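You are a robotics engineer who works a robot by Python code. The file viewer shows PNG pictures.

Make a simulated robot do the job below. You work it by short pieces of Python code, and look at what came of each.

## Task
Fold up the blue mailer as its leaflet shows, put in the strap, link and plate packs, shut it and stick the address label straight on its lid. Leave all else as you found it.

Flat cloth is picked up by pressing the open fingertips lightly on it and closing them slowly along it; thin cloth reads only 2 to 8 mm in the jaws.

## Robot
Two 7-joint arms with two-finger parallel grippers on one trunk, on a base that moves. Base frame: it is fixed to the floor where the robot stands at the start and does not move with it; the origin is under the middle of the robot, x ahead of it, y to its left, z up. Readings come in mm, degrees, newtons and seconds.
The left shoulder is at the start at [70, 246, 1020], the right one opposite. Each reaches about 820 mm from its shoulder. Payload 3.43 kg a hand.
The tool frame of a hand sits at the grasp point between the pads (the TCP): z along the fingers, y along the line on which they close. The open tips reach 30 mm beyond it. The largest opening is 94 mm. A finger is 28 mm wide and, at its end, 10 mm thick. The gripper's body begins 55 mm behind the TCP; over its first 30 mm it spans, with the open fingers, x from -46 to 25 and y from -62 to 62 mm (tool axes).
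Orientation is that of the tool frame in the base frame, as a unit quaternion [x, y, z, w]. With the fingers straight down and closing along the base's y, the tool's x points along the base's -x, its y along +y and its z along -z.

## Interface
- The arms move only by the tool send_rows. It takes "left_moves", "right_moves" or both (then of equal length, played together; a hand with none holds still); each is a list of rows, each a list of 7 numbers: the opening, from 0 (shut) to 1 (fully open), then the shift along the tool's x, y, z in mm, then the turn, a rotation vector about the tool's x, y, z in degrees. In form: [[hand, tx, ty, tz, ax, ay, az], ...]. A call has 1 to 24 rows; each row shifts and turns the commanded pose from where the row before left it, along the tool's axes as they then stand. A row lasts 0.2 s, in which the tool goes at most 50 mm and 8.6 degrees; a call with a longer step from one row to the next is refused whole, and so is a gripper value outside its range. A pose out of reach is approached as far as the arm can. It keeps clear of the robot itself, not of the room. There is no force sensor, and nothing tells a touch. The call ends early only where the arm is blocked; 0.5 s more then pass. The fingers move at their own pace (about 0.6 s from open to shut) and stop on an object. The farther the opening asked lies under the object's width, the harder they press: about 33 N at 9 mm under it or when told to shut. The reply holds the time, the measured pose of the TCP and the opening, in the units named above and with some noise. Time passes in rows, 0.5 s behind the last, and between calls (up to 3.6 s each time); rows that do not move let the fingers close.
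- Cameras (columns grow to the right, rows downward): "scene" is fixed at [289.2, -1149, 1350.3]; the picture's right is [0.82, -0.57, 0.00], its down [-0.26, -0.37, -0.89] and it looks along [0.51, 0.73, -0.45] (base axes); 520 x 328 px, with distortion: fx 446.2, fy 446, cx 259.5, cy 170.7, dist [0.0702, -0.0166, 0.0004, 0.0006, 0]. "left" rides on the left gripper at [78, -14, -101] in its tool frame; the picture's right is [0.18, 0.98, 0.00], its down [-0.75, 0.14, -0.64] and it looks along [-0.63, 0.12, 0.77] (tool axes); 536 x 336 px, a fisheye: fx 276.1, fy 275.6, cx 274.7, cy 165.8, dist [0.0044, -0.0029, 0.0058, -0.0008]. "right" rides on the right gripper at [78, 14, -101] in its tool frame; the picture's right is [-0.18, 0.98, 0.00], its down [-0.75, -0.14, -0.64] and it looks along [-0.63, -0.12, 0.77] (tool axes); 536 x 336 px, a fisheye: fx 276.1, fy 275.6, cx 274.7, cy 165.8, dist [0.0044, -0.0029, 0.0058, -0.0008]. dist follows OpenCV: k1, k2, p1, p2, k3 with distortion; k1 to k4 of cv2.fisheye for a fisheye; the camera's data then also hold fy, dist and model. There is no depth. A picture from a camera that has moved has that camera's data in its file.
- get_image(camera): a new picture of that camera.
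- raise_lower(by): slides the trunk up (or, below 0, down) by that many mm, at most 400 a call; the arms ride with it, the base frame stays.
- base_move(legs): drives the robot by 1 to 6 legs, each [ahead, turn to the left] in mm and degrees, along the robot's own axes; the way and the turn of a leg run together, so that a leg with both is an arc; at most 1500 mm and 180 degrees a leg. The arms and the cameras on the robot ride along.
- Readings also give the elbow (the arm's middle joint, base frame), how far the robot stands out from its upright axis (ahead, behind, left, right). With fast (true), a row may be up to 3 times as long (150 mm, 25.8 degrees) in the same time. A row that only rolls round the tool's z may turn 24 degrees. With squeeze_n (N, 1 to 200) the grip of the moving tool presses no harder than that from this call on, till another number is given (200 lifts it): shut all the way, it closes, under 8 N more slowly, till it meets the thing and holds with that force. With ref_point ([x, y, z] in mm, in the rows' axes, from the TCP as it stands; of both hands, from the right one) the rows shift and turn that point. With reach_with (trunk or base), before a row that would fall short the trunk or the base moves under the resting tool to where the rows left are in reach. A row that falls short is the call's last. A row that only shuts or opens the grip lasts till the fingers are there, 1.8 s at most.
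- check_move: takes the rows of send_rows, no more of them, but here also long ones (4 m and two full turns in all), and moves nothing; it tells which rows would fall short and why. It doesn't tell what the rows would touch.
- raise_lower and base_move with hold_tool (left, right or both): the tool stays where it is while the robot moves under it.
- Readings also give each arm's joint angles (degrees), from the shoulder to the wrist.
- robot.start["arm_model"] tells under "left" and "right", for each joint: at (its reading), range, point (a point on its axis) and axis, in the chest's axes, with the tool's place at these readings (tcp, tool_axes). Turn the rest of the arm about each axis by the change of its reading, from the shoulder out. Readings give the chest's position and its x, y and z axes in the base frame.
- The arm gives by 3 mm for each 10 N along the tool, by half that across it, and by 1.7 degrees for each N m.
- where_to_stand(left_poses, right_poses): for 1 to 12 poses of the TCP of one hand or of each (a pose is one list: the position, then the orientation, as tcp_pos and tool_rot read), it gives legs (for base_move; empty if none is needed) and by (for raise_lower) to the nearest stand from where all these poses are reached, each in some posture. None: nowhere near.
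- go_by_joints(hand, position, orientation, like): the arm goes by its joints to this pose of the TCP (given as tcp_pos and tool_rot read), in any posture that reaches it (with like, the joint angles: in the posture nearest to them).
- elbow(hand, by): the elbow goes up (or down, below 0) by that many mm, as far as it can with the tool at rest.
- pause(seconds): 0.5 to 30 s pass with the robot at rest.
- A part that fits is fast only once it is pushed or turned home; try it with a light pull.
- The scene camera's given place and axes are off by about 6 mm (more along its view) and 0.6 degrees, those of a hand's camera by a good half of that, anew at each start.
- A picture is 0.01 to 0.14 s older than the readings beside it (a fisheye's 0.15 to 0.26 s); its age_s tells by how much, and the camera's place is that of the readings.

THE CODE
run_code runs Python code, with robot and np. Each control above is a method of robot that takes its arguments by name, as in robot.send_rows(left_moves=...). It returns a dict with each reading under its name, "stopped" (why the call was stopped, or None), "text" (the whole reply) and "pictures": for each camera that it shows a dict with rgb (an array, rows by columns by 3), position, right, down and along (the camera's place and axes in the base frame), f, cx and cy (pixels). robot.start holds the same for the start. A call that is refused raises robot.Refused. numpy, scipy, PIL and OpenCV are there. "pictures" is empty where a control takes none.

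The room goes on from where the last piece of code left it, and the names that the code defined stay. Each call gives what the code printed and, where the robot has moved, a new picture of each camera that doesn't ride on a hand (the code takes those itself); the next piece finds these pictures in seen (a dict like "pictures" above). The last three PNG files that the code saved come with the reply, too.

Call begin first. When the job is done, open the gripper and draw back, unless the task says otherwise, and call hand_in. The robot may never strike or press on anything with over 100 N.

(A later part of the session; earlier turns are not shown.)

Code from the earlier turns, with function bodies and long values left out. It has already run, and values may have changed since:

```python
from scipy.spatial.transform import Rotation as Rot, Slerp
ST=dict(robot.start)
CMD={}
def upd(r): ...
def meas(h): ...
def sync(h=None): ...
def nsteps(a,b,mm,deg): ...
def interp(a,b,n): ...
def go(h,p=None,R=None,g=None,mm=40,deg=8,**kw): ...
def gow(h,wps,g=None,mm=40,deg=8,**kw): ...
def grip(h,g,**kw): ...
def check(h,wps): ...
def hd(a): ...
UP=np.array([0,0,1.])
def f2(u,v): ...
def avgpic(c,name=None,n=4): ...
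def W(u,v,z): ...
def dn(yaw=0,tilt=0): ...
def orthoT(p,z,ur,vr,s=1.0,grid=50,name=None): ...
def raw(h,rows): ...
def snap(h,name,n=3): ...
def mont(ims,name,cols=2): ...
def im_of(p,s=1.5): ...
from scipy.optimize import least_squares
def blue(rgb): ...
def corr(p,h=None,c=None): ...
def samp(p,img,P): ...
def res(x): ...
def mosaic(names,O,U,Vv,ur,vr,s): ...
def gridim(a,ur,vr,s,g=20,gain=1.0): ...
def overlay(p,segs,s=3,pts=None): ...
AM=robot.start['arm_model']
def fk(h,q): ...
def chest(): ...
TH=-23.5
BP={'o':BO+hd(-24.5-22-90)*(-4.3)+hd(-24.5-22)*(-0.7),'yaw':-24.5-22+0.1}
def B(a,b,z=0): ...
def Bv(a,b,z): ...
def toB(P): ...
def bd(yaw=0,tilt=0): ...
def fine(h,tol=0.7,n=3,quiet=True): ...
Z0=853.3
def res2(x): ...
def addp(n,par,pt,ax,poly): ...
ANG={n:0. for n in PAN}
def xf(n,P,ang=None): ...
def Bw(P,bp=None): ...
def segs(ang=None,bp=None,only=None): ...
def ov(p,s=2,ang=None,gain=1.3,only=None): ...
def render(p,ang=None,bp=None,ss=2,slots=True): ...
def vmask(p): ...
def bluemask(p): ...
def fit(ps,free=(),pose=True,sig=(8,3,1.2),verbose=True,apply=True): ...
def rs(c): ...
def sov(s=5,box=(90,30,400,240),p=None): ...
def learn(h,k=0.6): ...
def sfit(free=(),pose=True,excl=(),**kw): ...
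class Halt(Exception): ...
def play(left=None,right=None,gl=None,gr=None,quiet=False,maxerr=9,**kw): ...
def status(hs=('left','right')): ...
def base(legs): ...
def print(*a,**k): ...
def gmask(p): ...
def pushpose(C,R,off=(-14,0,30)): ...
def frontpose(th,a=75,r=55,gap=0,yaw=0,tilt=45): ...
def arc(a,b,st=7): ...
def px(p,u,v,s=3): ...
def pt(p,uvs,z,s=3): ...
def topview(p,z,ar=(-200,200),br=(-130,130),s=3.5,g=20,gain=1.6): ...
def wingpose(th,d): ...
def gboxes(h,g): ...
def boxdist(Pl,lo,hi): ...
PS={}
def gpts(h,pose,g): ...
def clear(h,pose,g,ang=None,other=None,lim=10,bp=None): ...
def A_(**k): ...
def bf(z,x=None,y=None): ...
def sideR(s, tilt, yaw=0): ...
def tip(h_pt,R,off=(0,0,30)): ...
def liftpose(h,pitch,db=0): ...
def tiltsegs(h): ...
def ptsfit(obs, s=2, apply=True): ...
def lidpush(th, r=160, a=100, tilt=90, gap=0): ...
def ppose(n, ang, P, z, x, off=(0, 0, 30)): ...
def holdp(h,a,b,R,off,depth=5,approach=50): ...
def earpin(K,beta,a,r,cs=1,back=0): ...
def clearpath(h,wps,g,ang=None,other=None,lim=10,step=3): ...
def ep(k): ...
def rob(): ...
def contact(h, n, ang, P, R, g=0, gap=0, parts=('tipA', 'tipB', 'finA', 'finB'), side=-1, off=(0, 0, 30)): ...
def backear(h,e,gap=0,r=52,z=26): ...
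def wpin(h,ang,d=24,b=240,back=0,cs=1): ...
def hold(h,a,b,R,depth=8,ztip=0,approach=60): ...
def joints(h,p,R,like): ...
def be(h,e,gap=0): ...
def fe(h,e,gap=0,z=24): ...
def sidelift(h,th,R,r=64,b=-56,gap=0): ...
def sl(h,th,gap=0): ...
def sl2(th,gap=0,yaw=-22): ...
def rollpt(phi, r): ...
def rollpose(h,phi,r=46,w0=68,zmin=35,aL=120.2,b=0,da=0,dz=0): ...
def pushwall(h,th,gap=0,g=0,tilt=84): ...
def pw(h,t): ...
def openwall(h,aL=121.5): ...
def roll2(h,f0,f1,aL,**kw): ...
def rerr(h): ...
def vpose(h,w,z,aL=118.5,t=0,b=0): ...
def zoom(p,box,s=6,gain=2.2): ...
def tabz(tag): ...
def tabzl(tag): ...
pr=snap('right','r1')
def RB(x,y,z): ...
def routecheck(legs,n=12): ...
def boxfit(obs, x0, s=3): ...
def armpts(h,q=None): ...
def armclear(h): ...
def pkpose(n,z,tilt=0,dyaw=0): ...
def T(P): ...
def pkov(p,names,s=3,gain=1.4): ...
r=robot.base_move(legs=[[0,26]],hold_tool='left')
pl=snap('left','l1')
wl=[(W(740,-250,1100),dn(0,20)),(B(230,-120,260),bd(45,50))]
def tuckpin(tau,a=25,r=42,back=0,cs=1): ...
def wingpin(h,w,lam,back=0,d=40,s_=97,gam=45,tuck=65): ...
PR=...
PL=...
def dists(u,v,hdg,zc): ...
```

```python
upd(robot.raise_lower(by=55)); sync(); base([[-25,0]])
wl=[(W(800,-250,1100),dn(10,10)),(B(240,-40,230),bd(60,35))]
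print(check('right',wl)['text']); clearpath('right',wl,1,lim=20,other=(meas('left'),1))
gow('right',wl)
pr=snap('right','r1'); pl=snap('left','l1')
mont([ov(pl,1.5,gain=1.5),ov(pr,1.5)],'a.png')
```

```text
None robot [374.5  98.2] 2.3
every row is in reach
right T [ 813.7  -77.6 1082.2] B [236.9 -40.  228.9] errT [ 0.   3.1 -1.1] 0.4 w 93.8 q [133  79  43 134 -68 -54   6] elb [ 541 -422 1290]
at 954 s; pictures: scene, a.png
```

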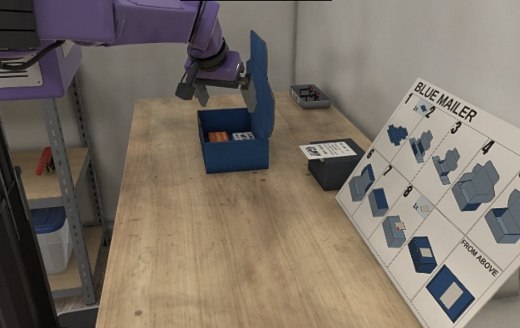

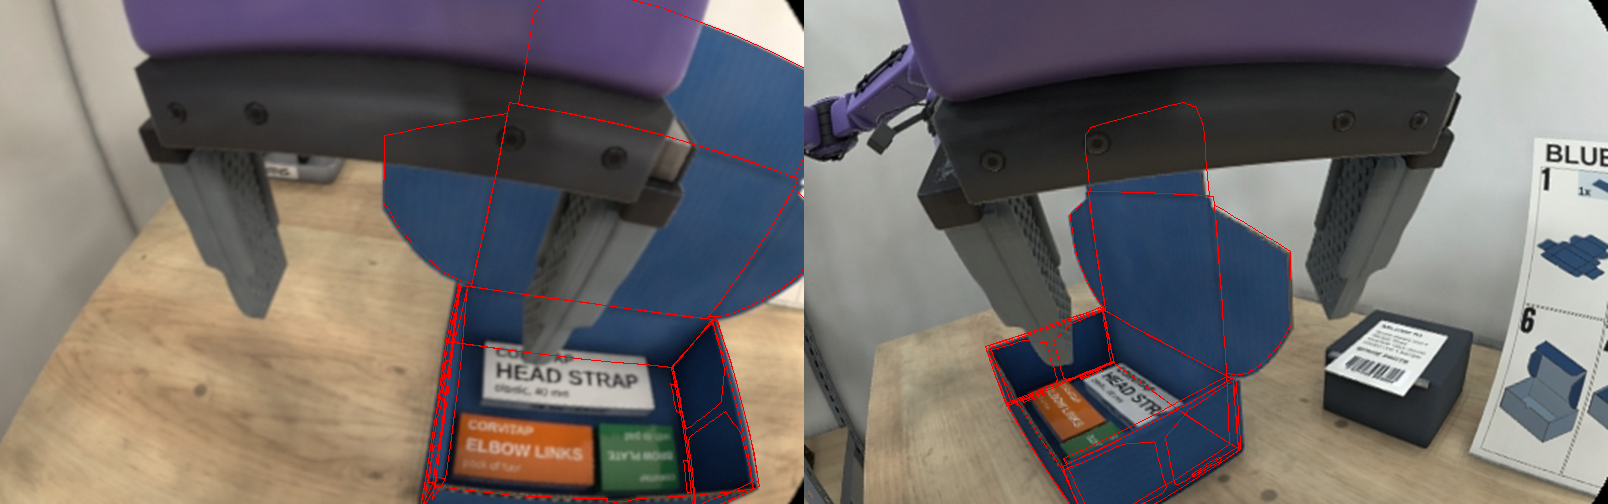

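```python
ps=avgpic('scene',n=3); m=np.ones(ps['rgb'].shape[:2],bool); m[:,285:]=0; m[:,:190]=0; m[:125,:252]=0; ps['mask']=m
fit([pr,pl],free=('lid','Wr','Wl'),sig=(3,1.5),apply=False)
fit([pr,pl,ps],free=('lid','Wr','Wl'),sig=(3,1.5),apply=False)
fit([pr,pl],free=('lid','Wr','Wl'),pose=False,sig=(3,1.5),apply=False); print(T(BP['o']),BP['yaw']-TH)
for cs in (1,-1):
    wl=[(B(150,-30,330),bd(75*cs,10)),(B(40,60,360),tuckpin(0,cs=cs)[1]),tuckpin(0,back=45,cs=cs)]+[tuckpin(t,cs=cs) for t in (0,20,40,60,80,105,65)]+[tuckpin(65,back=45,cs=cs)]
    print(cs,check('right',wl)['text'])
ov(pr,3).crop((450,300,1100,1008)).resize((1300,1416)).save('a.png')
```

```text
box at [854.1 159.6 853.3] yaw -0.22 {'lid': np.float64(1.3), 'Wr': np.float64(1.0), 'Wl': np.float64(3.6)} rms 0.2016
box at [854.1 159.6 853.3] yaw -0.41 {'lid': np.float64(1.5), 'Wr': np.float64(0.3), 'Wl': np.float64(4.5)} rms 0.1681
box at [851.8 159.6 853.3] yaw 0.46 {'lid': np.float64(0.8), 'Wr': np.float64(0.6), 'Wl': np.float64(-0.8)} rms 0.202
[851.8 159.6 853.3] 0.45737438421570076
1 every row is in reach
-1 right hand would fall short: row 6, 7, 8, 9, 10, 11 (row 6: the arm would meet the robot's body; short by 8.0 mm and 6.0 degrees; another posture of the arm reaches the last pose; with reach_with the robot looks for a place from which the rows are in reach)
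at 954 s; pictures: scene, a.png
```

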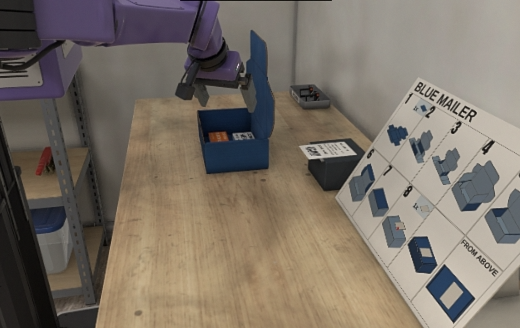

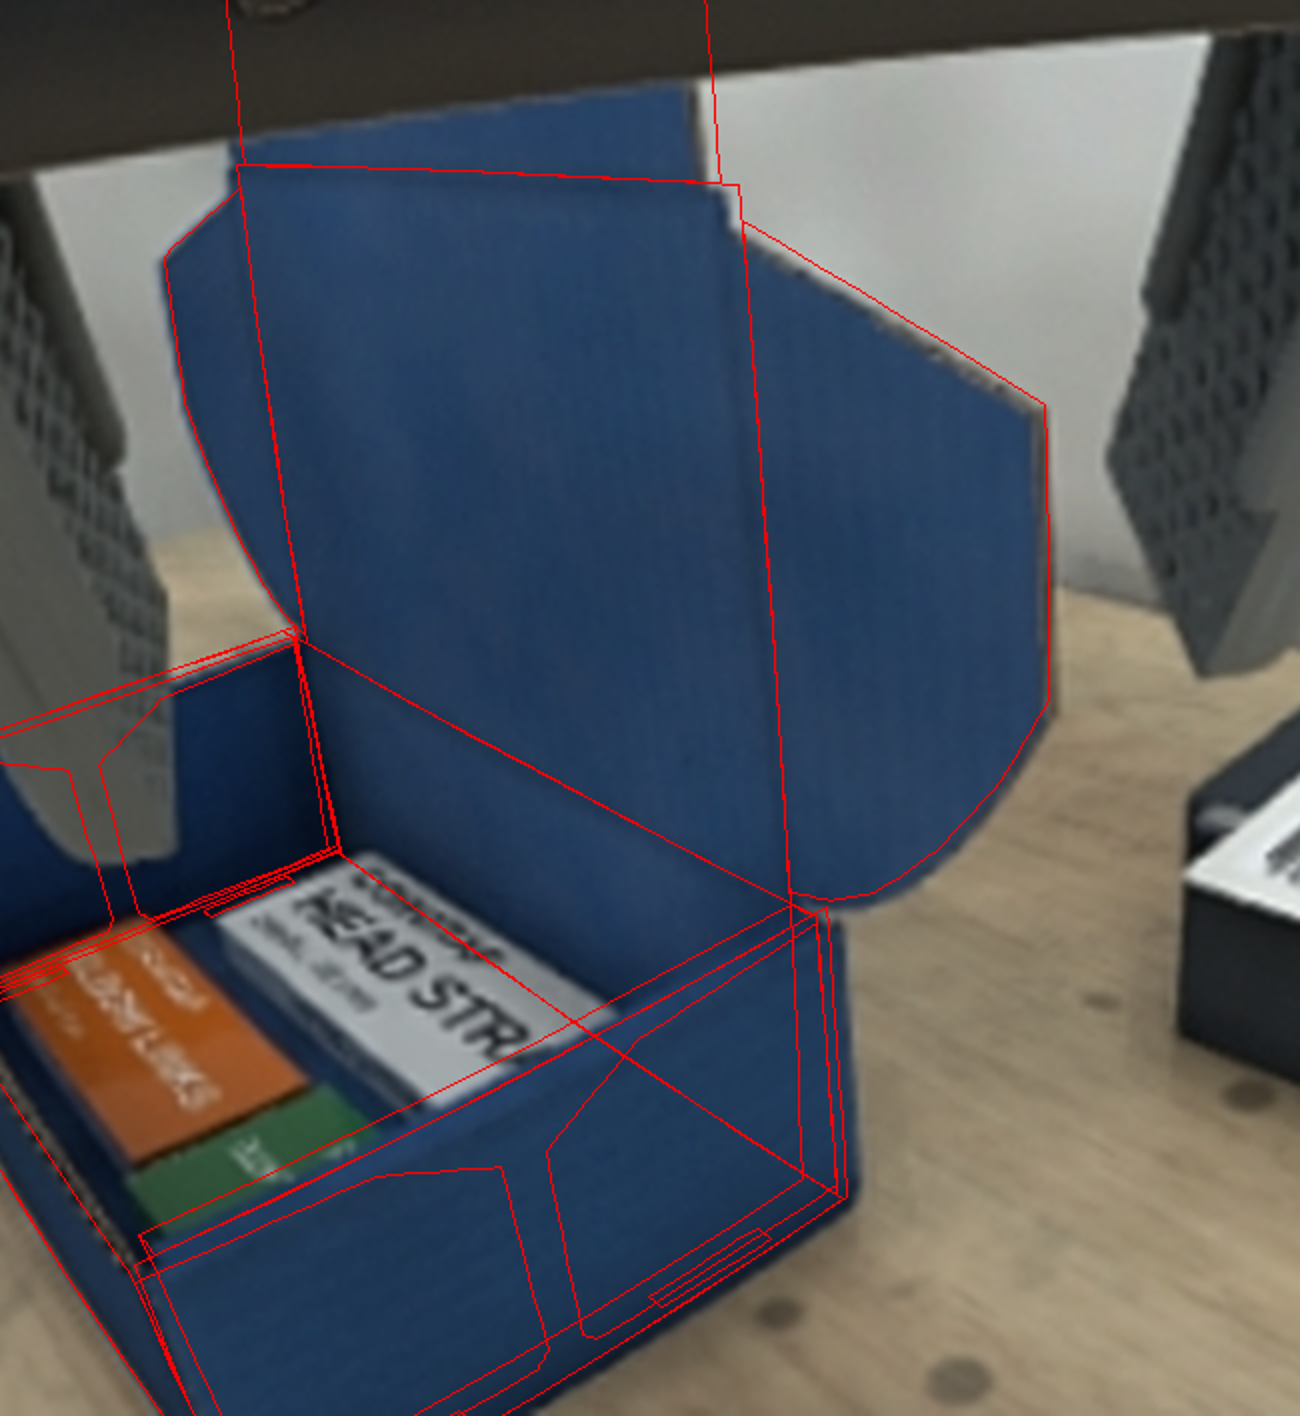

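```python
BP['o']=W(852.8,159.6,Z0); BP['yaw']=TH+0.1; ANG.update(lid=1.0,Wr=0.5,Wl=2,tuck=0,F=89.5)
DZ=UP*-1.5
def tp(t,back=0): 
    p,R=tuckpin(t,back=back); return (p+DZ,R)
wl=[(B(150,-30,330),bd(75,10)),(B(40,60,365),tp(0)[1]),tp(0,45)]
clearpath('right',wl,0.5,lim=15,other=((B(-116,0,110),bd(0)),0))
go('left',B(-116.5,-5,135),bd(0),g=0,quiet=True); learn('left',0.9)
go('left',B(-116.5,-5,116),mm=8,quiet=True); learn('left',0.8)
go('left',B(-116.5,-5,103),mm=4)
gow('right',wl,g=0.5); learn('right',0.9)
go('right',*tp(0),mm=12); learn('right',0.8)
pr=snap('right','r1'); ov(pr,2).save('a.png')
```

```text
left T [846.4 276.  963.2] B [-116.4   -6.2  109.9] errT [-1.2 -0.1  6.9] 0.1 w 0.3 q [ 79  45  86 105 -71 -97  88] elb [ 646  539 1209]
right T [ 929.   133.2 1196.5] B [ 26.5  76.2 343.2] errT [ 3.2 -1.5 -0.3] 0.3 w 47.1 q [ 123    2   61   63  -17 -101   -6] elb [ 703 -119 1400]
right T [ 928.   135.7 1151.9] B [ 24.1  75.1 298.6] errT [1.4 0.9 0.1] 0.3 w 47.1 q [120   2  60  66 -23 -95  -7] elb [ 717 -121 1385]
at 962 s; pictures: scene, a.png
```

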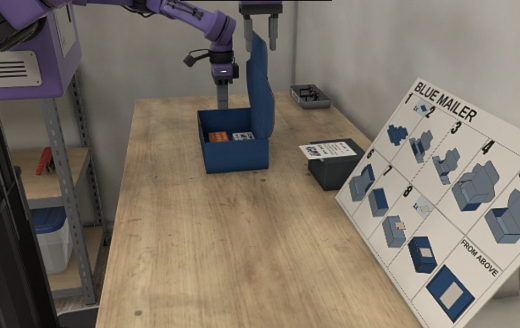

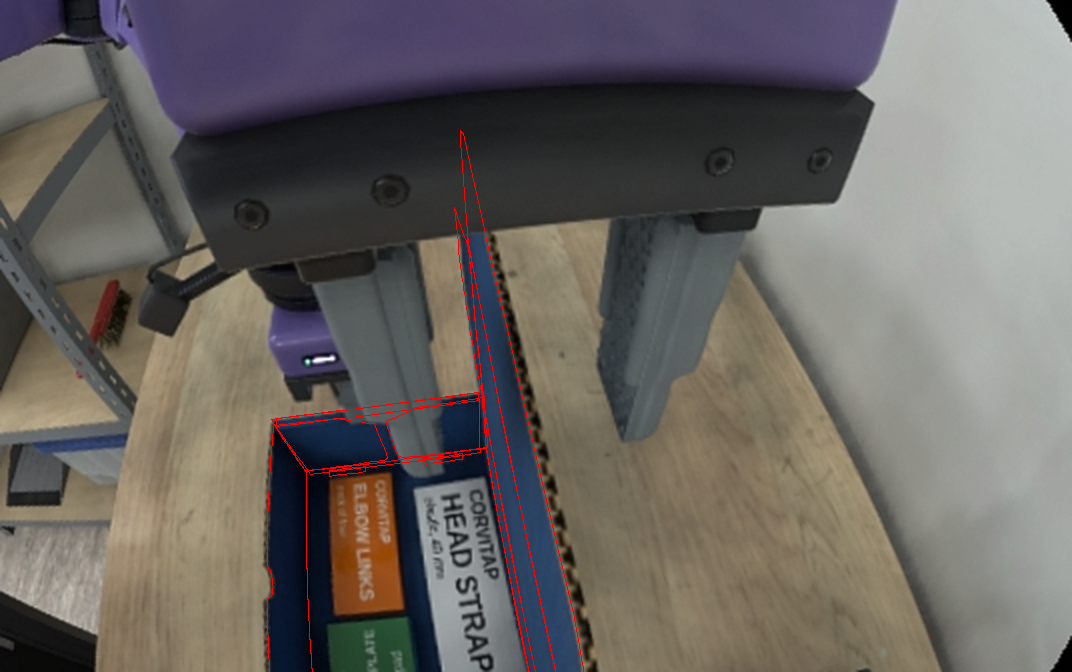

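```python
grip('right',0)
gow('right',[tp(t) for t in arc(0,55,5)],mm=12,deg=5)
s1=sov(5,box=(170,10,310,190),p=avgpic('scene',n=2)) if ANG.update(tuck=55) is None else None
gow('right',[tp(t) for t in arc(55,106,5)],mm=12,deg=5); ANG['tuck']=106
s2=sov(5,box=(170,10,310,190),p=avgpic('scene',n=2))
pr=snap('right','r1'); mont([s1,s2],'s.png'); ov(pr,2).save('a.png'); status()
```

```text
right T [ 927.8  137.3 1151.3] B [ 22.4  74.9 298. ] errT [ 0.1  1.9 -0.6] 0.3 w 6.3 q [120   2  60  66 -23 -94  -7] elb [ 717 -120 1384]
right T [ 866.4  135.9 1120.5] B [ 23.7  13.5 267.2] errT [-1.2  1.3 -0.7] 0.5 w 6.3 q [148 -10  46 117 -95 -60  61] elb [ 618  -66 1482]
right T [ 858.   135.6 1065.1] B [ 24.    5.2 211.8] errT [0.8 1.  5. ] 0.5 w 6.6 q [ 105  -18   35  103  -94 -158  129] elb [ 717  -27 1298]
left T [845.9 276.4 961.7] B [-116.9   -6.7  108.4] errT [-1.7  0.4  5.4] 1.6 w 0.3 q [ 79  46  87 105 -71 -96  87] elb [ 647  542 1208]
right T [ 857.9  135.5 1065. ] B [ 24.1   5.1 211.7] errT [0.7 0.9 4.9] 0.5 w 6.6 q [ 105  -18   35  103  -94 -158  129] elb [ 717  -27 1298]
at 970 s; pictures: scene, s.png, a.png
```

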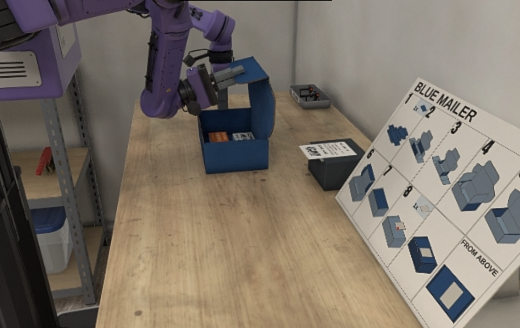

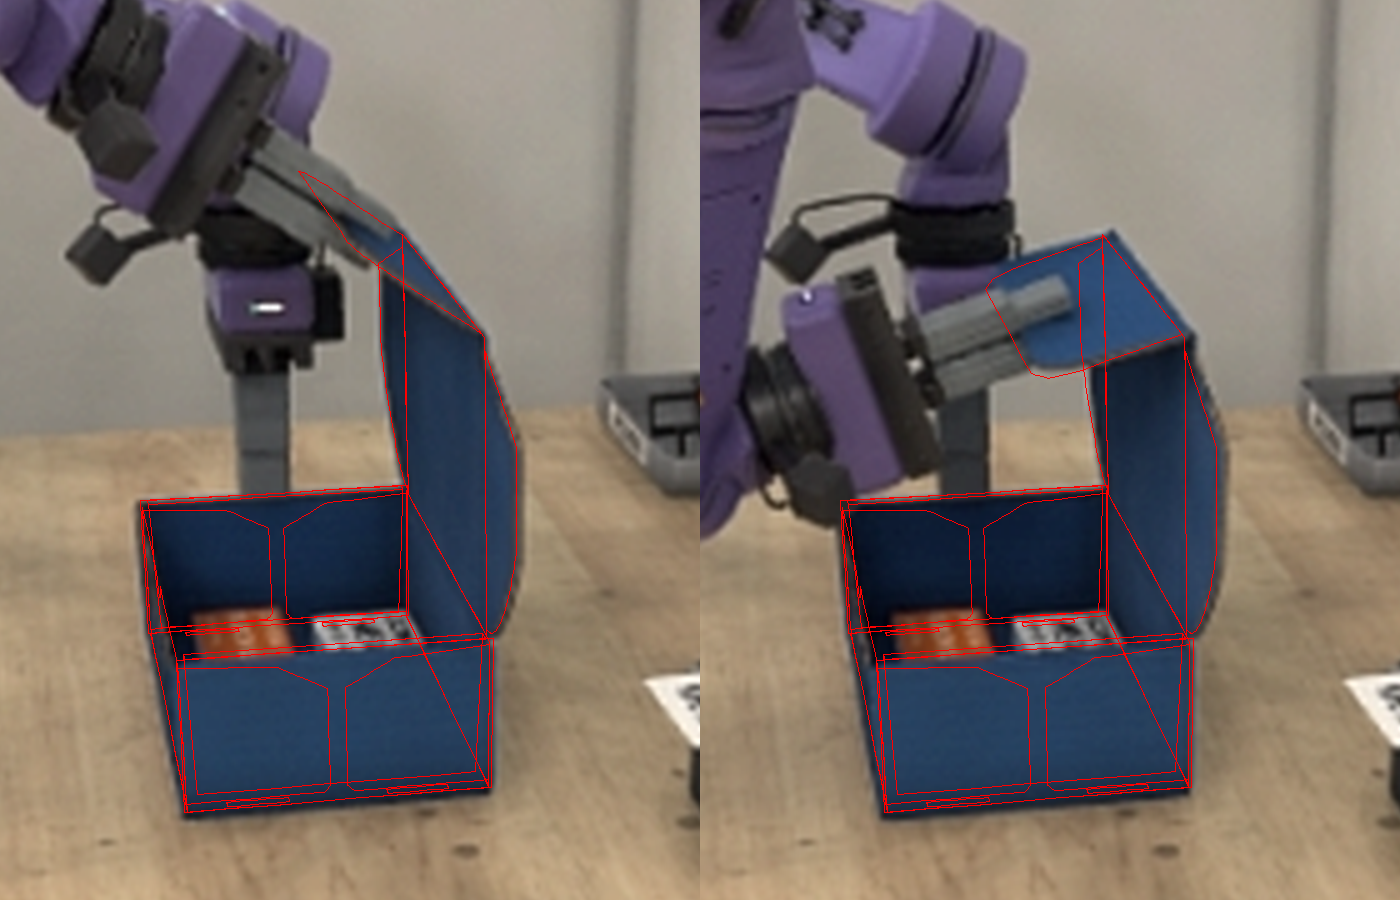

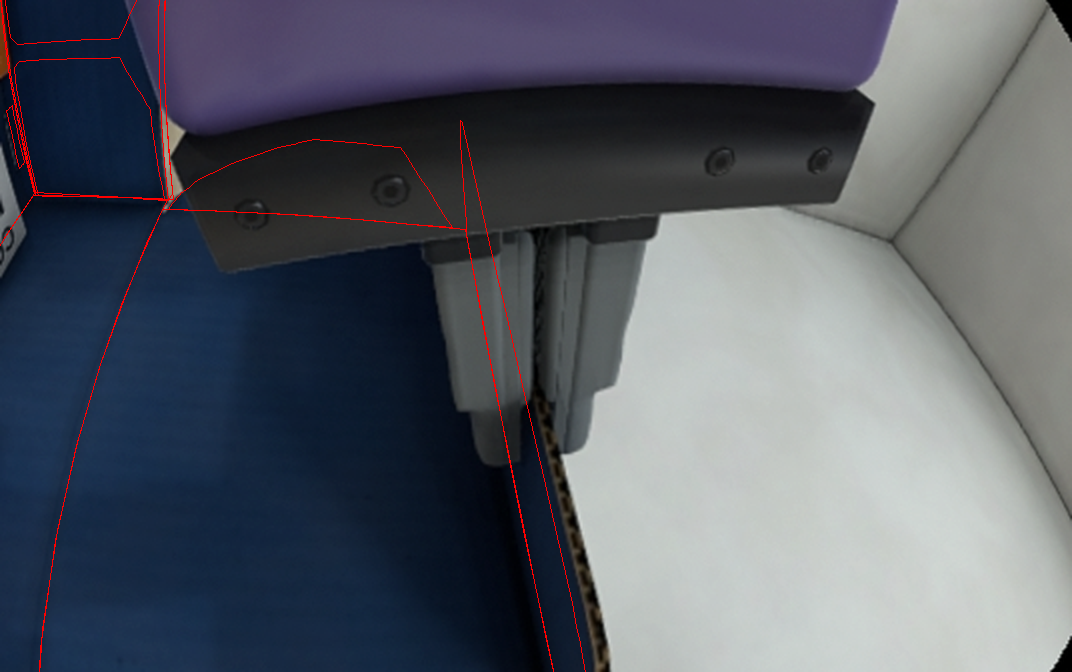

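```python
gow('right',[tp(t) for t in arc(106,62,6)],mm=15,deg=6)
grip('right',0.45)
go('right',*tp(62,55),mm=15); ANG['tuck']=63
go('left',B(-116.5,-5,125),mm=6,quiet=True); 
gow('left',[(B(-150,-20,170),None),(B(-260,-30,220),bd(-55,30))],g=1)
ps=avgpic('scene',n=3); pl=snap('left','l1')
sov(5,box=(170,10,310,190),p=ps).save('s.png'); ov(pl,2.5).save('a.png')
```

```text
right T [ 862.7  134.9 1111.9] B [ 24.7   9.8 258.6] errT [-0.3  0.3 -1.8] 0.7 w 6.6 q [ 121    6   58  118 -104  -98   68] elb [ 716 -136 1389]
right T [ 863.3  134.2 1111.6] B [ 25.4  10.5 258.3] errT [ 0.4 -0.4 -2.1] 0.4 w 42.6 q [ 121    6   58  118 -104  -98   67] elb [ 714 -138 1388]
right T [ 813.3  136.1 1135.9] B [ 23.4 -39.6 282.6] errT [-0.6  1.6 -2.8] 0.4 w 42.6 q [ 127    4   63  126  -94 -104   73] elb [ 698 -132 1415]
left T [ 822.3  419.3 1071.6] B [-259.7  -30.   218.3] errT [-0.  -0.3 -1.7] 0.3 w 94.1 q [ 79  89  98 120 -57 -72  -9] elb [ 460  638 1247]
at 980 s; pictures: scene, s.png, a.png
```

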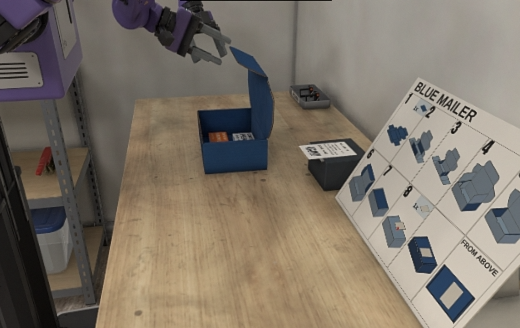

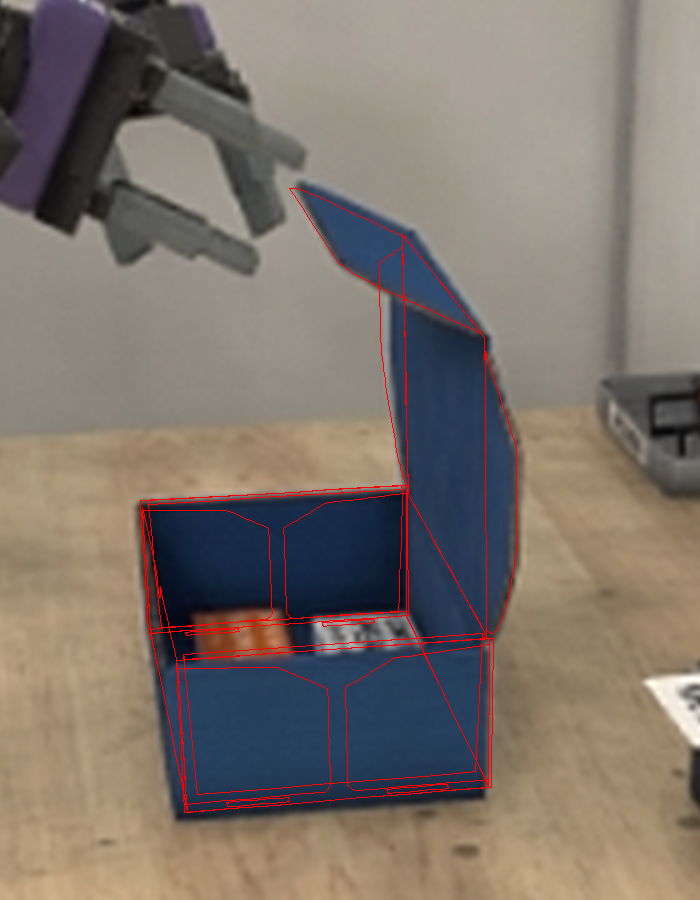

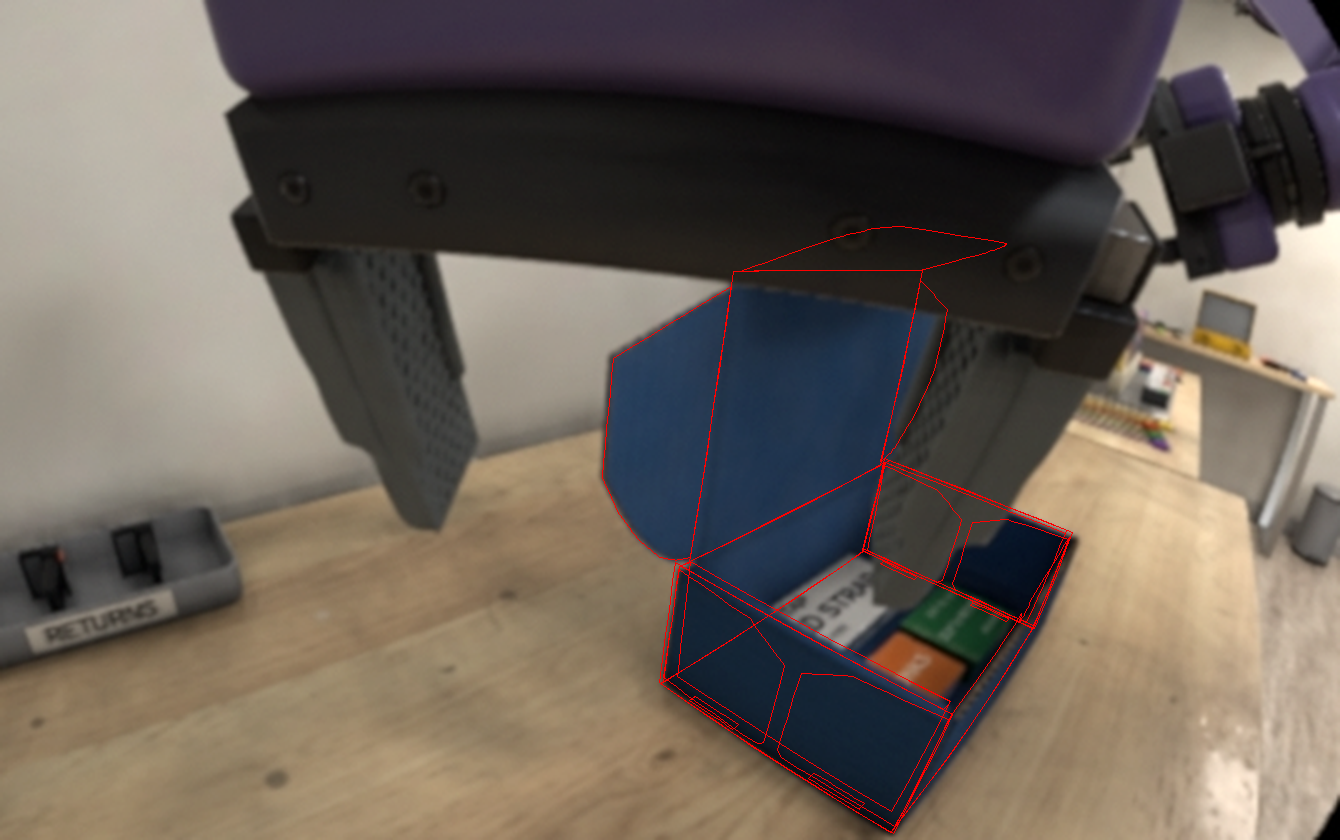

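```python
def fkw(h,q):
    tcp,Rt,pts,axs=fk(h,q); A=np.array(ST['chest axes'],float); c=np.array(ST['chest position'],float)
    return c+tcp@A, A.T@Rt, c+pts@A
p_,R_,pts_=fkw('right',ST['right_joint angles']); print(p_-meas('right')[0],(Rot.from_matrix(R_).inv()*meas('right')[1]).magnitude()*57.3)
LIM=np.array(AM['left']['range'])
def ik(h,pose,q0,wreg=0.02):
    def r(q):
        p,Rm,_=fkw(h,q); m=np.minimum(q-LIM[:,0],LIM[:,1]-q)
        return np.r_[p-pose[0],(Rot.from_matrix(Rm)*pose[1].inv()).as_rotvec()*200,(q-q0)*wreg,np.maximum(0,25-m)*0.04]
    s=least_squares(r,np.clip(q0,LIM[:,0]+1,LIM[:,1]-1),bounds=(LIM[:,0],LIM[:,1]),max_nfev=60); return s.x,np.linalg.norm(s.fun[:6])
def ikpath(h,poses,q0):
    qs=[];e=0;q=np.array(q0,float)
    for P in poses:
        q,er=ik(h,P,q); qs.append(q); e=max(e,er)
    qs=np.array(qs); return qs,e,np.minimum(qs-LIM[:,0],LIM[:,1]-qs).min()
ANG['tuck']=62
for h in('right','left'):
    Ps=[wingpin(h,0,0,50)]+[wingpin(h,w,0) for w in (0,25,50,75,100)]+[wingpin(h,98,l) for l in (17,34,50)]+[wingpin(h,92,50,45)]
    for q0 in ([100,50,70,90,-50,-60,-165],[100,50,70,90,-50,-60,165],[100,50,70,90,130,60,0],[60,50,100,90,-150,60,0],[140,50,30,90,130,60,0]):
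        qs,e,m=ikpath(h,Ps,q0); print(h,round(e,1),round(m),qs[[0,3,5,8]].round().astype(int).tolist())
```

```text
[ 0.5  0.1 -0.2] 0.10827317547401898
right 66.6 0 [[52, 34, 147, 91, -49, -127, -172], [39, 52, 132, 126, -112, -75, -135], [36, 17, 126, 120, -129, -138, -63], [58, 21, 60, 110, -156, -153, 3]]
right 23.3 0 [[92, 56, 82, 92, -29, -70, 134], [144, 17, 17, 126, -19, 18, 150], [141, -5, 37, 120, 57, 56, 122], [97, -23, 25, 110, -41, 164, 101]]
right 23.3 0 [[98, 56, 75, 92, 117, 68, -86], [89, 60, 79, 126, 39, 51, 31], [94, 28, 75, 120, 8, 110, 74], [97, -23, 25, 110, -41, 164, 101]]
right 164.8 0 [[136, 19, 8, 92, -164, 62, -134], [150, -12, 6, 126, -60, 37, -158], [158, -23, 23, 126, 24, 20, -172], [128, -23, 20, 132, -1, 91, -172]]
right 23.3 0 [[113, 51, 54, 92, 134, 61, -93], [145, 13, 15, 126, 159, -20, -6], [151, -19, 32, 120, 68, 39, 132], [97, -23, 25, 110, -41, 164, 101]]
left 83.2 0 [[62, 32, 147, 62, -14, -164, -172], [41, 69, 131, 123, -96, -58, -158], [44, 42, 122, 129, -122, -118, -70], [74, 32, 42, 120, -159, -146, 12]]
left 18.9 0 [[91, 58, 83, 80, -19, -86, 125], [145, 40, 12, 123, -34, 2, 149], [148, -1, 23, 129, 41, 42, 136], [100, -23, 10, 120, -36, 155, 125]]
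left 0.0 7 [[98, 57, 73, 80, 118, 83, -106], [93, 73, 75, 123, 64, 41, 3], [93, 48, 75, 129, 8, 97, 68], [64, 40, 53, 120, -96, 133, 77]]
left 139.9 0 [[131, 15, -6, 80, -164, 84, -152], [147, -2, -7, 123, -85, 43, -155], [156, -23, 14, 130, 15, 22, -172], [121, -23, 6, 133, -13, 102, -172]]
left 143.0 0 [[113, 52, 51, 80, 134, 78, -112], [145, 40, 12, 123, 147, -2, -31], [158, -23, 10, 127, 164, -12, 52], [50, 46, 69, 120, 164, -119, -21]]
at 980 s; pictures: none, as the robot has not moved
```

```python
def wingpin(h,w,lam,back=0,d=45,s_=78,gam=55,cs=-1):
    s=1 if h=='right' else -1; c,sn=np.cos(np.radians(gam)),np.sin(np.radians(gam))
    p,R=ppose('W'+h[0],A_(**{'W'+h[0]:w,'lid':lam}),(s*(109.5+d+back*c),155.2+s_+back*sn,-1.4),(-s*c,-sn,0),(-s*sn*cs,c*cs,0))
    return p+DZ,R
def mind(h,pose,g,ang,names):
    bx=gboxes(h,g); Ri=pose[1].inv(); m=1e9
    for n in names:
        Pl=Ri.apply(Bw(xf(n,PS[n],ang))+DZ-pose[0]); m=min(m,min(boxdist(Pl,*b).min() for b in bx.values())-1.4)
    return m
res=[]
for gam in (45,50,55,60):
  for d in (35,42,50):
    for s_ in (75,85,95):
      o=[]
      for tk in (50,62):
        o.append(mind('right',wingpin('right',97,0,d=d,s_=s_,gam=gam),0.07,A_(Wr=97,lid=0,tuck=tk),['tuck']))
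      lm=0
      for lam in range(30,58,2):
        P=wingpin('right',93,lam,d=d,s_=s_,gam=gam); zt=min(v[:,2].min() for v in gpts('right',P,0.07).values())-850.5
        if zt>10 and mind('right',P,0.07,A_(),['F','Sr','Pr','Ir'])>4: lm=lam
        else: break
      res.append((gam,d,s_,round(o[0]),round(o[1]),lm))
for r in res:
    if r[3]>=4 and r[5]>=42: print(r)
```

```text
(45, 35, 75, 23, 8, 42)
(45, 35, 85, 16, 1, 44)
(45, 35, 95, 9, 0, 46)
(45, 42, 75, 28, 13, 42)
(45, 42, 85, 21, 6, 44)
(45, 42, 95, 14, 5, 46)
(45, 50, 85, 26, 12, 42)
(45, 50, 95, 21, 12, 44)
(50, 35, 75, 14, -1, 46)
(50, 35, 85, 7, -6, 48)
(50, 42, 75, 19, 5, 44)
(50, 42, 85, 13, -2, 46)
(50, 42, 95, 6, 1, 48)
(50, 50, 85, 19, 4, 44)
(50, 50, 95, 13, 6, 46)
(55, 35, 75, 4, -8, 48)
(55, 42, 75, 10, -4, 44)
(55, 42, 85, 4, -7, 48)
(55, 50, 85, 11, -3, 44)
(55, 50, 95, 5, 3, 48)
at 980 s; pictures: none, as the robot has not moved
```

```python
def wp(h,w,lam,back=0): return wingpin(h,w,lam,back,d=48,s_=95,gam=47)
for h in('right','left'):
    s=1 if h=='right' else -1
    Ps=[wp(h,0,0,50)]+[wp(h,w,0) for w in (0,25,50,75,97)]+[wp(h,97,l) for l in (15,30,45)]+[wp(h,92,45,45)]
    qs,e,m=ikpath(h,Ps,[100,60,70,90,-50,-60,-10]); print(h,round(e,1),round(m),qs.round().astype(int).tolist())
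    pre=[(B(150,-70,290),bd(70,45)),(B(270,0,280),bd(85,40))] if s>0 else [(B(-290,20,260),bd(-80,40))]
    print(check(h,pre+Ps)['text']); clearpath(h,pre+Ps[:1],0.4,lim=15,step=1)
    print(clear(h,wp(h,93,45),0.07,A_(Wr=93,Wl=93,lid=45),lim=14))
```

```text
right 0.0 0 [[93, 57, 82, 92, -31, -71, -45], [89, 52, 81, 92, -35, -64, -46], [94, 61, 75, 113, -69, -43, -7], [87, 61, 81, 127, -111, -54, 56], [86, 48, 82, 130, -117, -85, 104], [89, 31, 79, 122, -103, -110, 140], [77, 30, 77, 128, -122, -126, 153], [63, 29, 73, 125, -146, -136, 159], [57, 25, 65, 116, -161, -143, 170], [54, 27, 62, 121, -164, -148, 168]]
every row is in reach
tuck-box:10 Wr-finA:2 Sr-tipB:13 Pr-tipB:12 Ir-tipB:14
left 20.0 0 [[92, 58, 83, 80, -21, -87, -54], [88, 55, 82, 82, -25, -79, -56], [91, 69, 78, 105, -49, -52, -31], [89, 74, 79, 123, -93, -44, 24], [85, 67, 82, 132, -119, -67, 81], [86, 51, 82, 130, -113, -97, 120], [79, 53, 74, 137, -140, -102, 134], [79, 47, 57, 135, -160, -114, 155], [73, 38, 50, 126, -164, -132, 172], [73, 40, 44, 132, -164, -139, 172]]
left hand would fall short: row 10, 11 (row 10: joint 5, 7 at its end (1 is at the shoulder); short by 10.0 mm and 4.0 degrees; another posture of the arm reaches the last pose; with reach_with the robot looks for a place from which the rows are in reach)
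tuck-box:10 Wl-tipB:2 Sl-tipA:13 Pl-tipA:12 Il-tipA:14
at 980 s; pictures: scene
```

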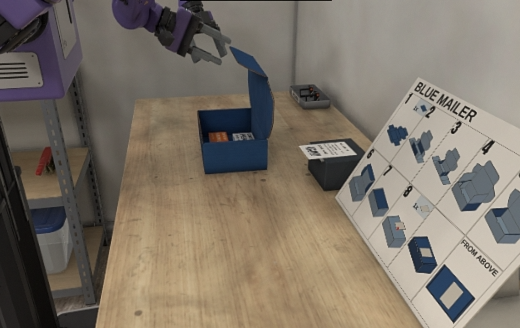

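```python
c0=np.array(ST['chest position'],float).copy()
def withchest(du,dv,dz,fn):
    ST['chest position']=c0+W(du,dv,dz)
    try: return fn()
    finally: ST['chest position']=c0.copy()
def ev():
    o=[]
    for h in('right','left'):
        Ps=[wp(h,0,0,50)]+[wp(h,w,0) for w in (0,33,66,97)]+[wp(h,97,l) for l in (15,30,45)]+[wp(h,92,45,45)]
        qs,e,m=ikpath(h,Ps,[100,60,70,90,-50,-60,-10]); o.append((round(e),round(m),qs[-2].round().astype(int).tolist(),int(qs[:,3].max())))
    return o
for du,dz in ((0,-60),(-40,-60),(-40,-130),(-70,-130),(-70,-190),(-70,0),(-100,-130)):
    print(du,dz,withchest(du,0,dz,ev))
```

```text
0 -60 [(0, 3, [60, 28, 70, 125, -156, -147, 165], 132), (4, 0, [81, 43, 49, 135, -164, -132, 170], 142)]
-40 -60 [(0, 6, [68, 27, 67, 120, -154, -139, 166], 127), (0, 0, [85, 41, 49, 130, -164, -123, 168], 136)]
-40 -130 [(0, 6, [75, 29, 73, 129, -143, -143, 163], 136), (12, 0, [94, 46, 54, 139, -158, -121, 160], 143)]
-70 -130 [(0, 10, [81, 28, 70, 125, -143, -136, 162], 133), (0, 2, [95, 45, 54, 134, -159, -114, 158], 142)]
-70 -190 [(0, 6, [93, 28, 71, 129, -130, -138, 164], 138), (19, 0, [105, 48, 57, 139, -150, -112, 154], 143)]
-70 0 [(0, 4, [67, 23, 62, 108, -159, -129, 168], 116), (12, 0, [81, 34, 47, 116, -164, -119, 172], 124)]
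-100 -130 [(0, 11, [86, 27, 67, 120, -144, -128, 161], 129), (0, 3, [96, 44, 56, 129, -160, -108, 156], 137)]
at 980 s; pictures: none, as the robot has not moved
```

```python
rng=np.random.default_rng(0)
def sols(h,P,n=25):
    out=[]
    for i in range(n):
        q0=LIM[:,0]+rng.random(7)*(LIM[:,1]-LIM[:,0]); q0[3]=110
        q,e=ik(h,P,q0,wreg=0.002)
        if e<1:
            m=np.minimum(q-LIM[:,0],LIM[:,1]-q); m[3]=99
            el=T(fkw(h,q)[2][3])
            if all(np.abs(q-o[1]).max()>20 for o in out): out.append((round(m.min()),q.round().astype(int),el.round().astype(int)))
    return sorted(out,key=lambda o:-o[0])
for P,nm in((wp('left',97,0),'w97'),(wp('left',95,45),'lam45')):
    print(nm,T(P[0]-P[1].apply([0,0,190])).round())
    for o in sols('left',P): print('  ',o)
```

```text
w97 [ 732.  246. 1187.]
   (50, array([  79,   52,   88,  130, -114, -100,  119]), array([ 627,  564, 1213]))
   (35, array([ 134,   27,   35,  130, -112,  -63,  137]), array([ 640,  473, 1417]))
   (34, array([136,  25,  34, 130,  35,  61, -74]), array([ 638,  462, 1427]))
   (33, array([  56,   49,  111,  130,   -8,  110, -139]), array([ 608,  555, 1143]))
   (31, array([  51,   48,  116,  130, -118, -112,  110]), array([ 603,  550, 1125]))
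   (24, array([146,   5,  24, 130,  40,  43, -51]), array([ 618,  369, 1478]))
   (5, array([ -61,  139, -130,  130, -112,  -78,  130]), array([ 644,  527, 1348]))
   (0, array([ 157,  -23,   16,  130, -148,  -22, -169]), array([ 572,  232, 1482]))
lam45 [608. 253. 972.]
   (54, array([  28,   52,   93,  125,  -88,   97, -103]), array([ 523,  561, 1075]))
   (49, array([  57,   48,   64,  125,  -86,  115, -102]), array([ 598,  552, 1124]))
   (25, array([ -1,  46, 122, 125, 133, -77, 120]), array([ 441,  538, 1032]))
   (25, array([ 83,  31,  36, 125, -81, 139, -98]), array([ 684,  490, 1197]))
   (15, array([  91,   19,   28,  125, -134, -149, -151]), array([ 712,  439, 1232]))
   (12, array([100,  -2,  18, 125, -56, 152, -74]), array([ 726,  339, 1275]))
   (3, array([164, 144, -42, 125, 122, -62, 110]), array([ 384,  500, 1009]))
   (3, array([ 164,  144,  -42,  125,  -91,   61, -103]), array([ 384,  500, 1009]))
at 980 s; pictures: none, as the robot has not moved
```

```python
A0=np.array(ST['chest axes'],float).copy()
def withstand(du,dv,dz,dh,fn):
    ST['chest position']=c0+W(du,dv,dz); ST['chest axes']=Rot.from_euler('z',dh,degrees=True).apply(A0)
    try: return fn()
    finally: ST['chest position']=c0.copy(); ST['chest axes']=A0.copy()
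def ev():
    o=[]
    for h in('right','left'):
        Ps=[wp(h,0,0,50)]+[wp(h,w,0) for w in (0,33,66,97)]+[wp(h,97,l) for l in (15,30,45)]+[wp(h,92,45,45)]
        qs,e,m=ikpath(h,Ps,[100,60,70,90,-50,-60,-10]); o.append((round(e),round(m),qs[-2].round().astype(int).tolist(),int(qs[:,3].max()),int(qs[:,3].min())))
    return o
print(T(c0))
for st_ in ((-60,0,-100,8),(-60,0,-100,-8),(-90,0,-100,0),(-60,50,-100,-2),(-90,50,-130,-2),(-110,50,-150,-2),(-60,0,-100,16)):
    print(st_,withstand(*st_,ev))
```

```text
[ 376.9   97.9 1251.3]
(-60, 0, -100, 8) [(0, 8, [68, 38, 73, 129, -149, -143, 164], 136, 82), (0, 2, [92, 32, 54, 126, -161, -111, 160], 134, 36)]
(-60, 0, -100, -8) [(0, 9, [82, 17, 65, 117, -147, -129, 163], 125, 58), (6, 0, [89, 55, 50, 138, -164, -122, 163], 143, 68)]
(-90, 0, -100, 0) [(0, 9, [81, 26, 66, 119, -148, -130, 163], 127, 60), (0, 0, [92, 42, 53, 127, -163, -111, 160], 135, 39)]
(-60, 50, -100, -2) [(0, 8, [81, 34, 63, 128, -152, -130, 163], 135, 66), (0, 7, [84, 37, 60, 129, -155, -127, 163], 137, 64)]
(-90, 50, -130, -2) [(0, 9, [90, 34, 62, 126, -149, -123, 160], 135, 51), (0, 7, [92, 37, 59, 128, -151, -120, 160], 136, 48)]
(-110, 50, -150, -2) [(0, 10, [96, 33, 61, 125, -146, -118, 159], 134, 37), (0, 8, [97, 36, 59, 126, -149, -115, 158], 135, 31)]
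(-60, 0, -100, 16) [(0, 3, [59, 49, 80, 135, -152, -149, 166], 141, 91), (14, 2, [96, 20, 53, 119, -160, -105, 161], 128, 11)]
at 980 s; pictures: none, as the robot has not moved
```

```python
gow('right',[(B(150,-70,290),bd(70,45)),(B(280,10,260),bd(85,40))],g=1)
go('left',B(-280,10,250),bd(-80,40))
r=robot.raise_lower(by=-100,hold_tool='both'); upd(r); sync(); print(r['stopped'])
r=robot.base_move(legs=[[-50,0]],hold_tool='both'); upd(r); sync(); print(r['stopped'],rob(),ST['robot x, y, heading'][2]-TH); status()
pr=snap('right','r1'); pl=snap('left','l1')
fit([pr,pl],free=('lid','Wr','Wl'),sig=(4,2,1.2),apply=False)
mont([ov(pl,1.5,gain=1.5),ov(pr,1.5)],'a.png')
```

```text
right T [ 864.4 -116.2 1108.1] B [275.8  11.1 254.8] errT [ 1.1  4.2 -5.2] 0.3 w 94.1 q [107  75  71 110 -34 -73 -38] elb [ 567 -412 1272]
left T [ 861.6  439.  1101.6] B [-279.4    9.3  248.3] errT [-0.7 -0.6 -1.7] 0.4 w 94.1 q [ 81  78  99  98 -29 -88 -42] elb [ 512  627 1242]
None
None [325.2  99.4   0. ] 2.3999999999999986
left T [ 863.5  438.1 1102.1] B [-278.5   11.2  248.8] errT [0. 0. 0.] 0.0 w 94.1 q [  88   66  108   82  -22 -107  -28] elb [ 520  604 1156]
right T [ 864.3 -118.5 1108. ] B [278.1  11.  254.7] errT [0. 0. 0.] 0.0 w 94.1 q [115  64  76  95 -21 -87 -31] elb [ 557 -390 1213]
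box at [852.8 154.7 853.3] yaw -0.49 {'lid': np.float64(1.0), 'Wr': np.float64(1.0), 'Wl': np.float64(-0.4)} rms 0.1092
at 990 s; pictures: scene, a.png
```

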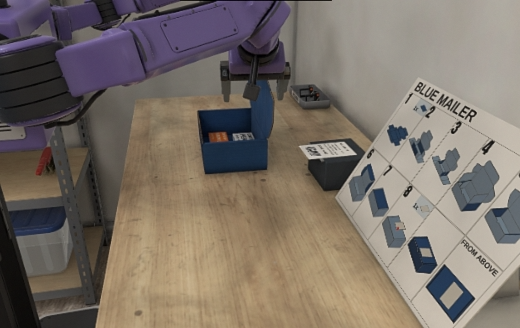

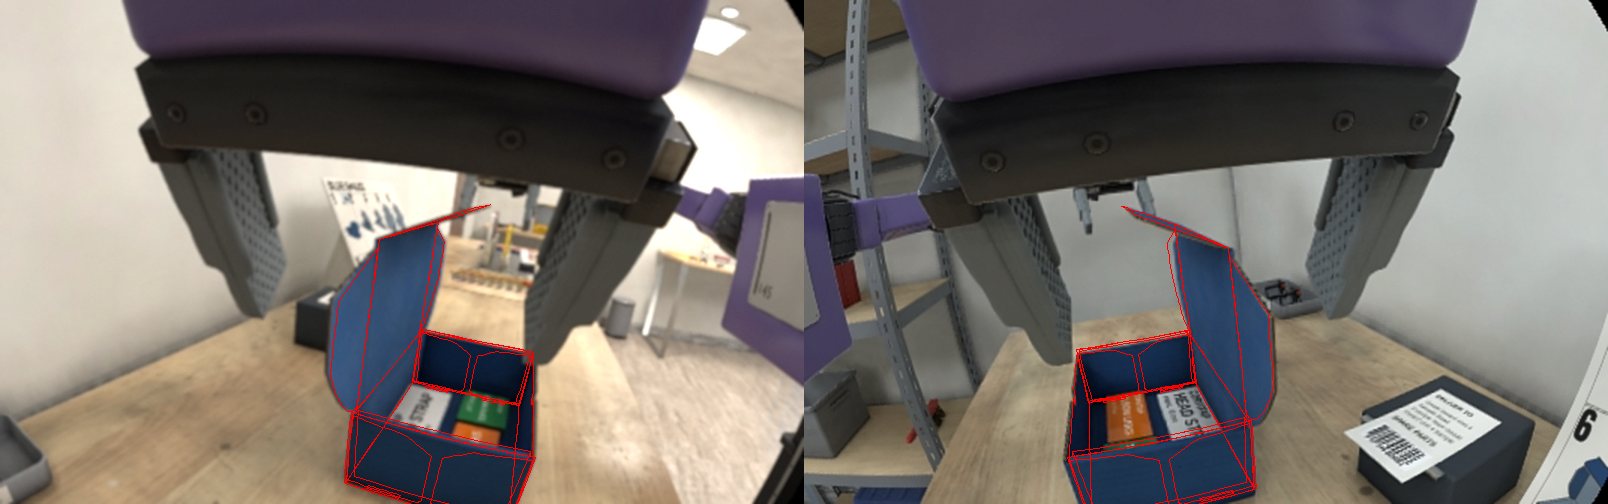

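```python
BP0=dict(BP)
x=fit([pr,pl],free=('lid','Wr','Wl'),sig=(2,1.2),apply=True)
mont([ov(pl,5,gain=1.6).crop((1050,650,1850,1680)),ov(pr,5).crop((850,650,1650,1680))],'a.png')
```

```text
box at [852.8 154.7 853.3] yaw -0.49 {'lid': np.float64(1.0), 'Wr': np.float64(1.1), 'Wl': np.float64(-0.4)} rms 0.1092
at 990 s; pictures: a.png
```

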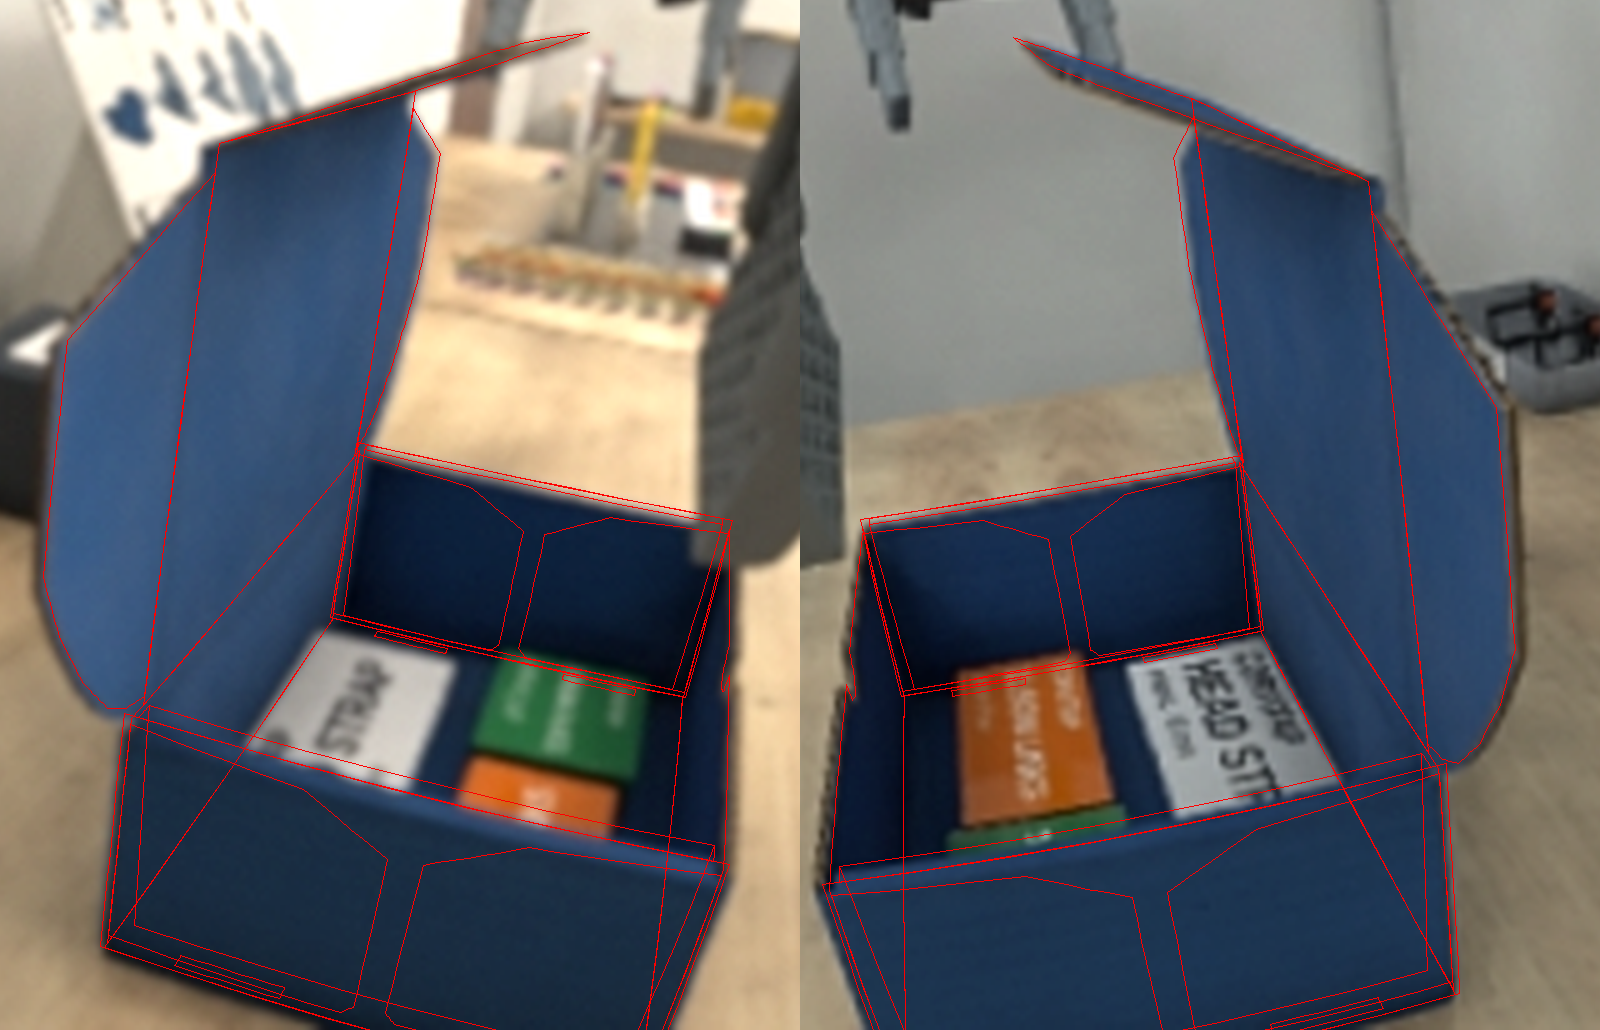

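```python
def both(L,R_,gl=None,gr=None,mm=12,deg=5,**kw):
    pl_=[];pr_=[];a=CMD['left'];b=CMD['right']
    for x,y in zip(L,R_):
        n=max(nsteps(a,x,mm,deg),nsteps(b,y,mm,deg)); pl_+=interp(a,x,n); pr_+=interp(b,y,n); a,b=x,y
    return play(left=pl_,right=pr_,gl=gl,gr=gr,**kw)
l0=ANG['lid']
both([wp('left',0,l0,50)],[wp('right',0,l0,50)],gl=0.4,gr=0.4,mm=25,deg=8); learn('left',0.9); learn('right',0.9)
both([wp('left',0,l0)],[wp('right',0,l0)]); learn('left',0.8); learn('right',0.8)
both([wp('left',0,l0)],[wp('right',0,l0)])
pr=snap('right','r1'); pl=snap('left','l1')
mont([ov(pl,1.5,gain=1.5),ov(pr,1.5)],'a.png')
```

```text
left T [ 929.6  364.5 1083.6] B [-210.5   75.   230.3] errT [-0.  -1.6 -0.7] 0.4 w 37.3 q [  89   46  105   62  -21 -109  -38] elb [ 604  543 1157]
right T [ 927.4  -58.4 1084.7] B [212.5  76.5 231.4] errT [ 1.4 -0.5  0.4] 0.3 w 37.5 q [107  48  76  78 -18 -82 -42] elb [ 619 -338 1207]
left T [ 930.4  335.6 1047.1] B [-181.6   76.1  193.8] errT [ 0.5  3.6 -0.6] 0.3 w 37.3 q [  83   45  108   66  -27 -103  -39] elb [ 603  535 1132]
right T [ 925.8  -23.6 1048. ] B [177.7  74.5 194.7] errT [-1.1  0.3  0.3] 0.2 w 37.5 q [104  45  76  80 -22 -75 -43] elb [ 634 -323 1196]
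left T [ 930.4  330.3 1049.2] B [-176.2   76.   195.9] errT [ 0.4 -1.7  1.5] 0.3 w 37.3 q [  84   44  108   66  -27 -103  -38] elb [ 605  535 1131]
right T [ 926.4  -23.3 1047.1] B [177.4  75.2 193.8] errT [-0.5  0.6 -0.6] 0.5 w 37.5 q [104  45  76  79 -21 -75 -43] elb [ 637 -323 1195]
at 996 s; pictures: scene, a.png
```

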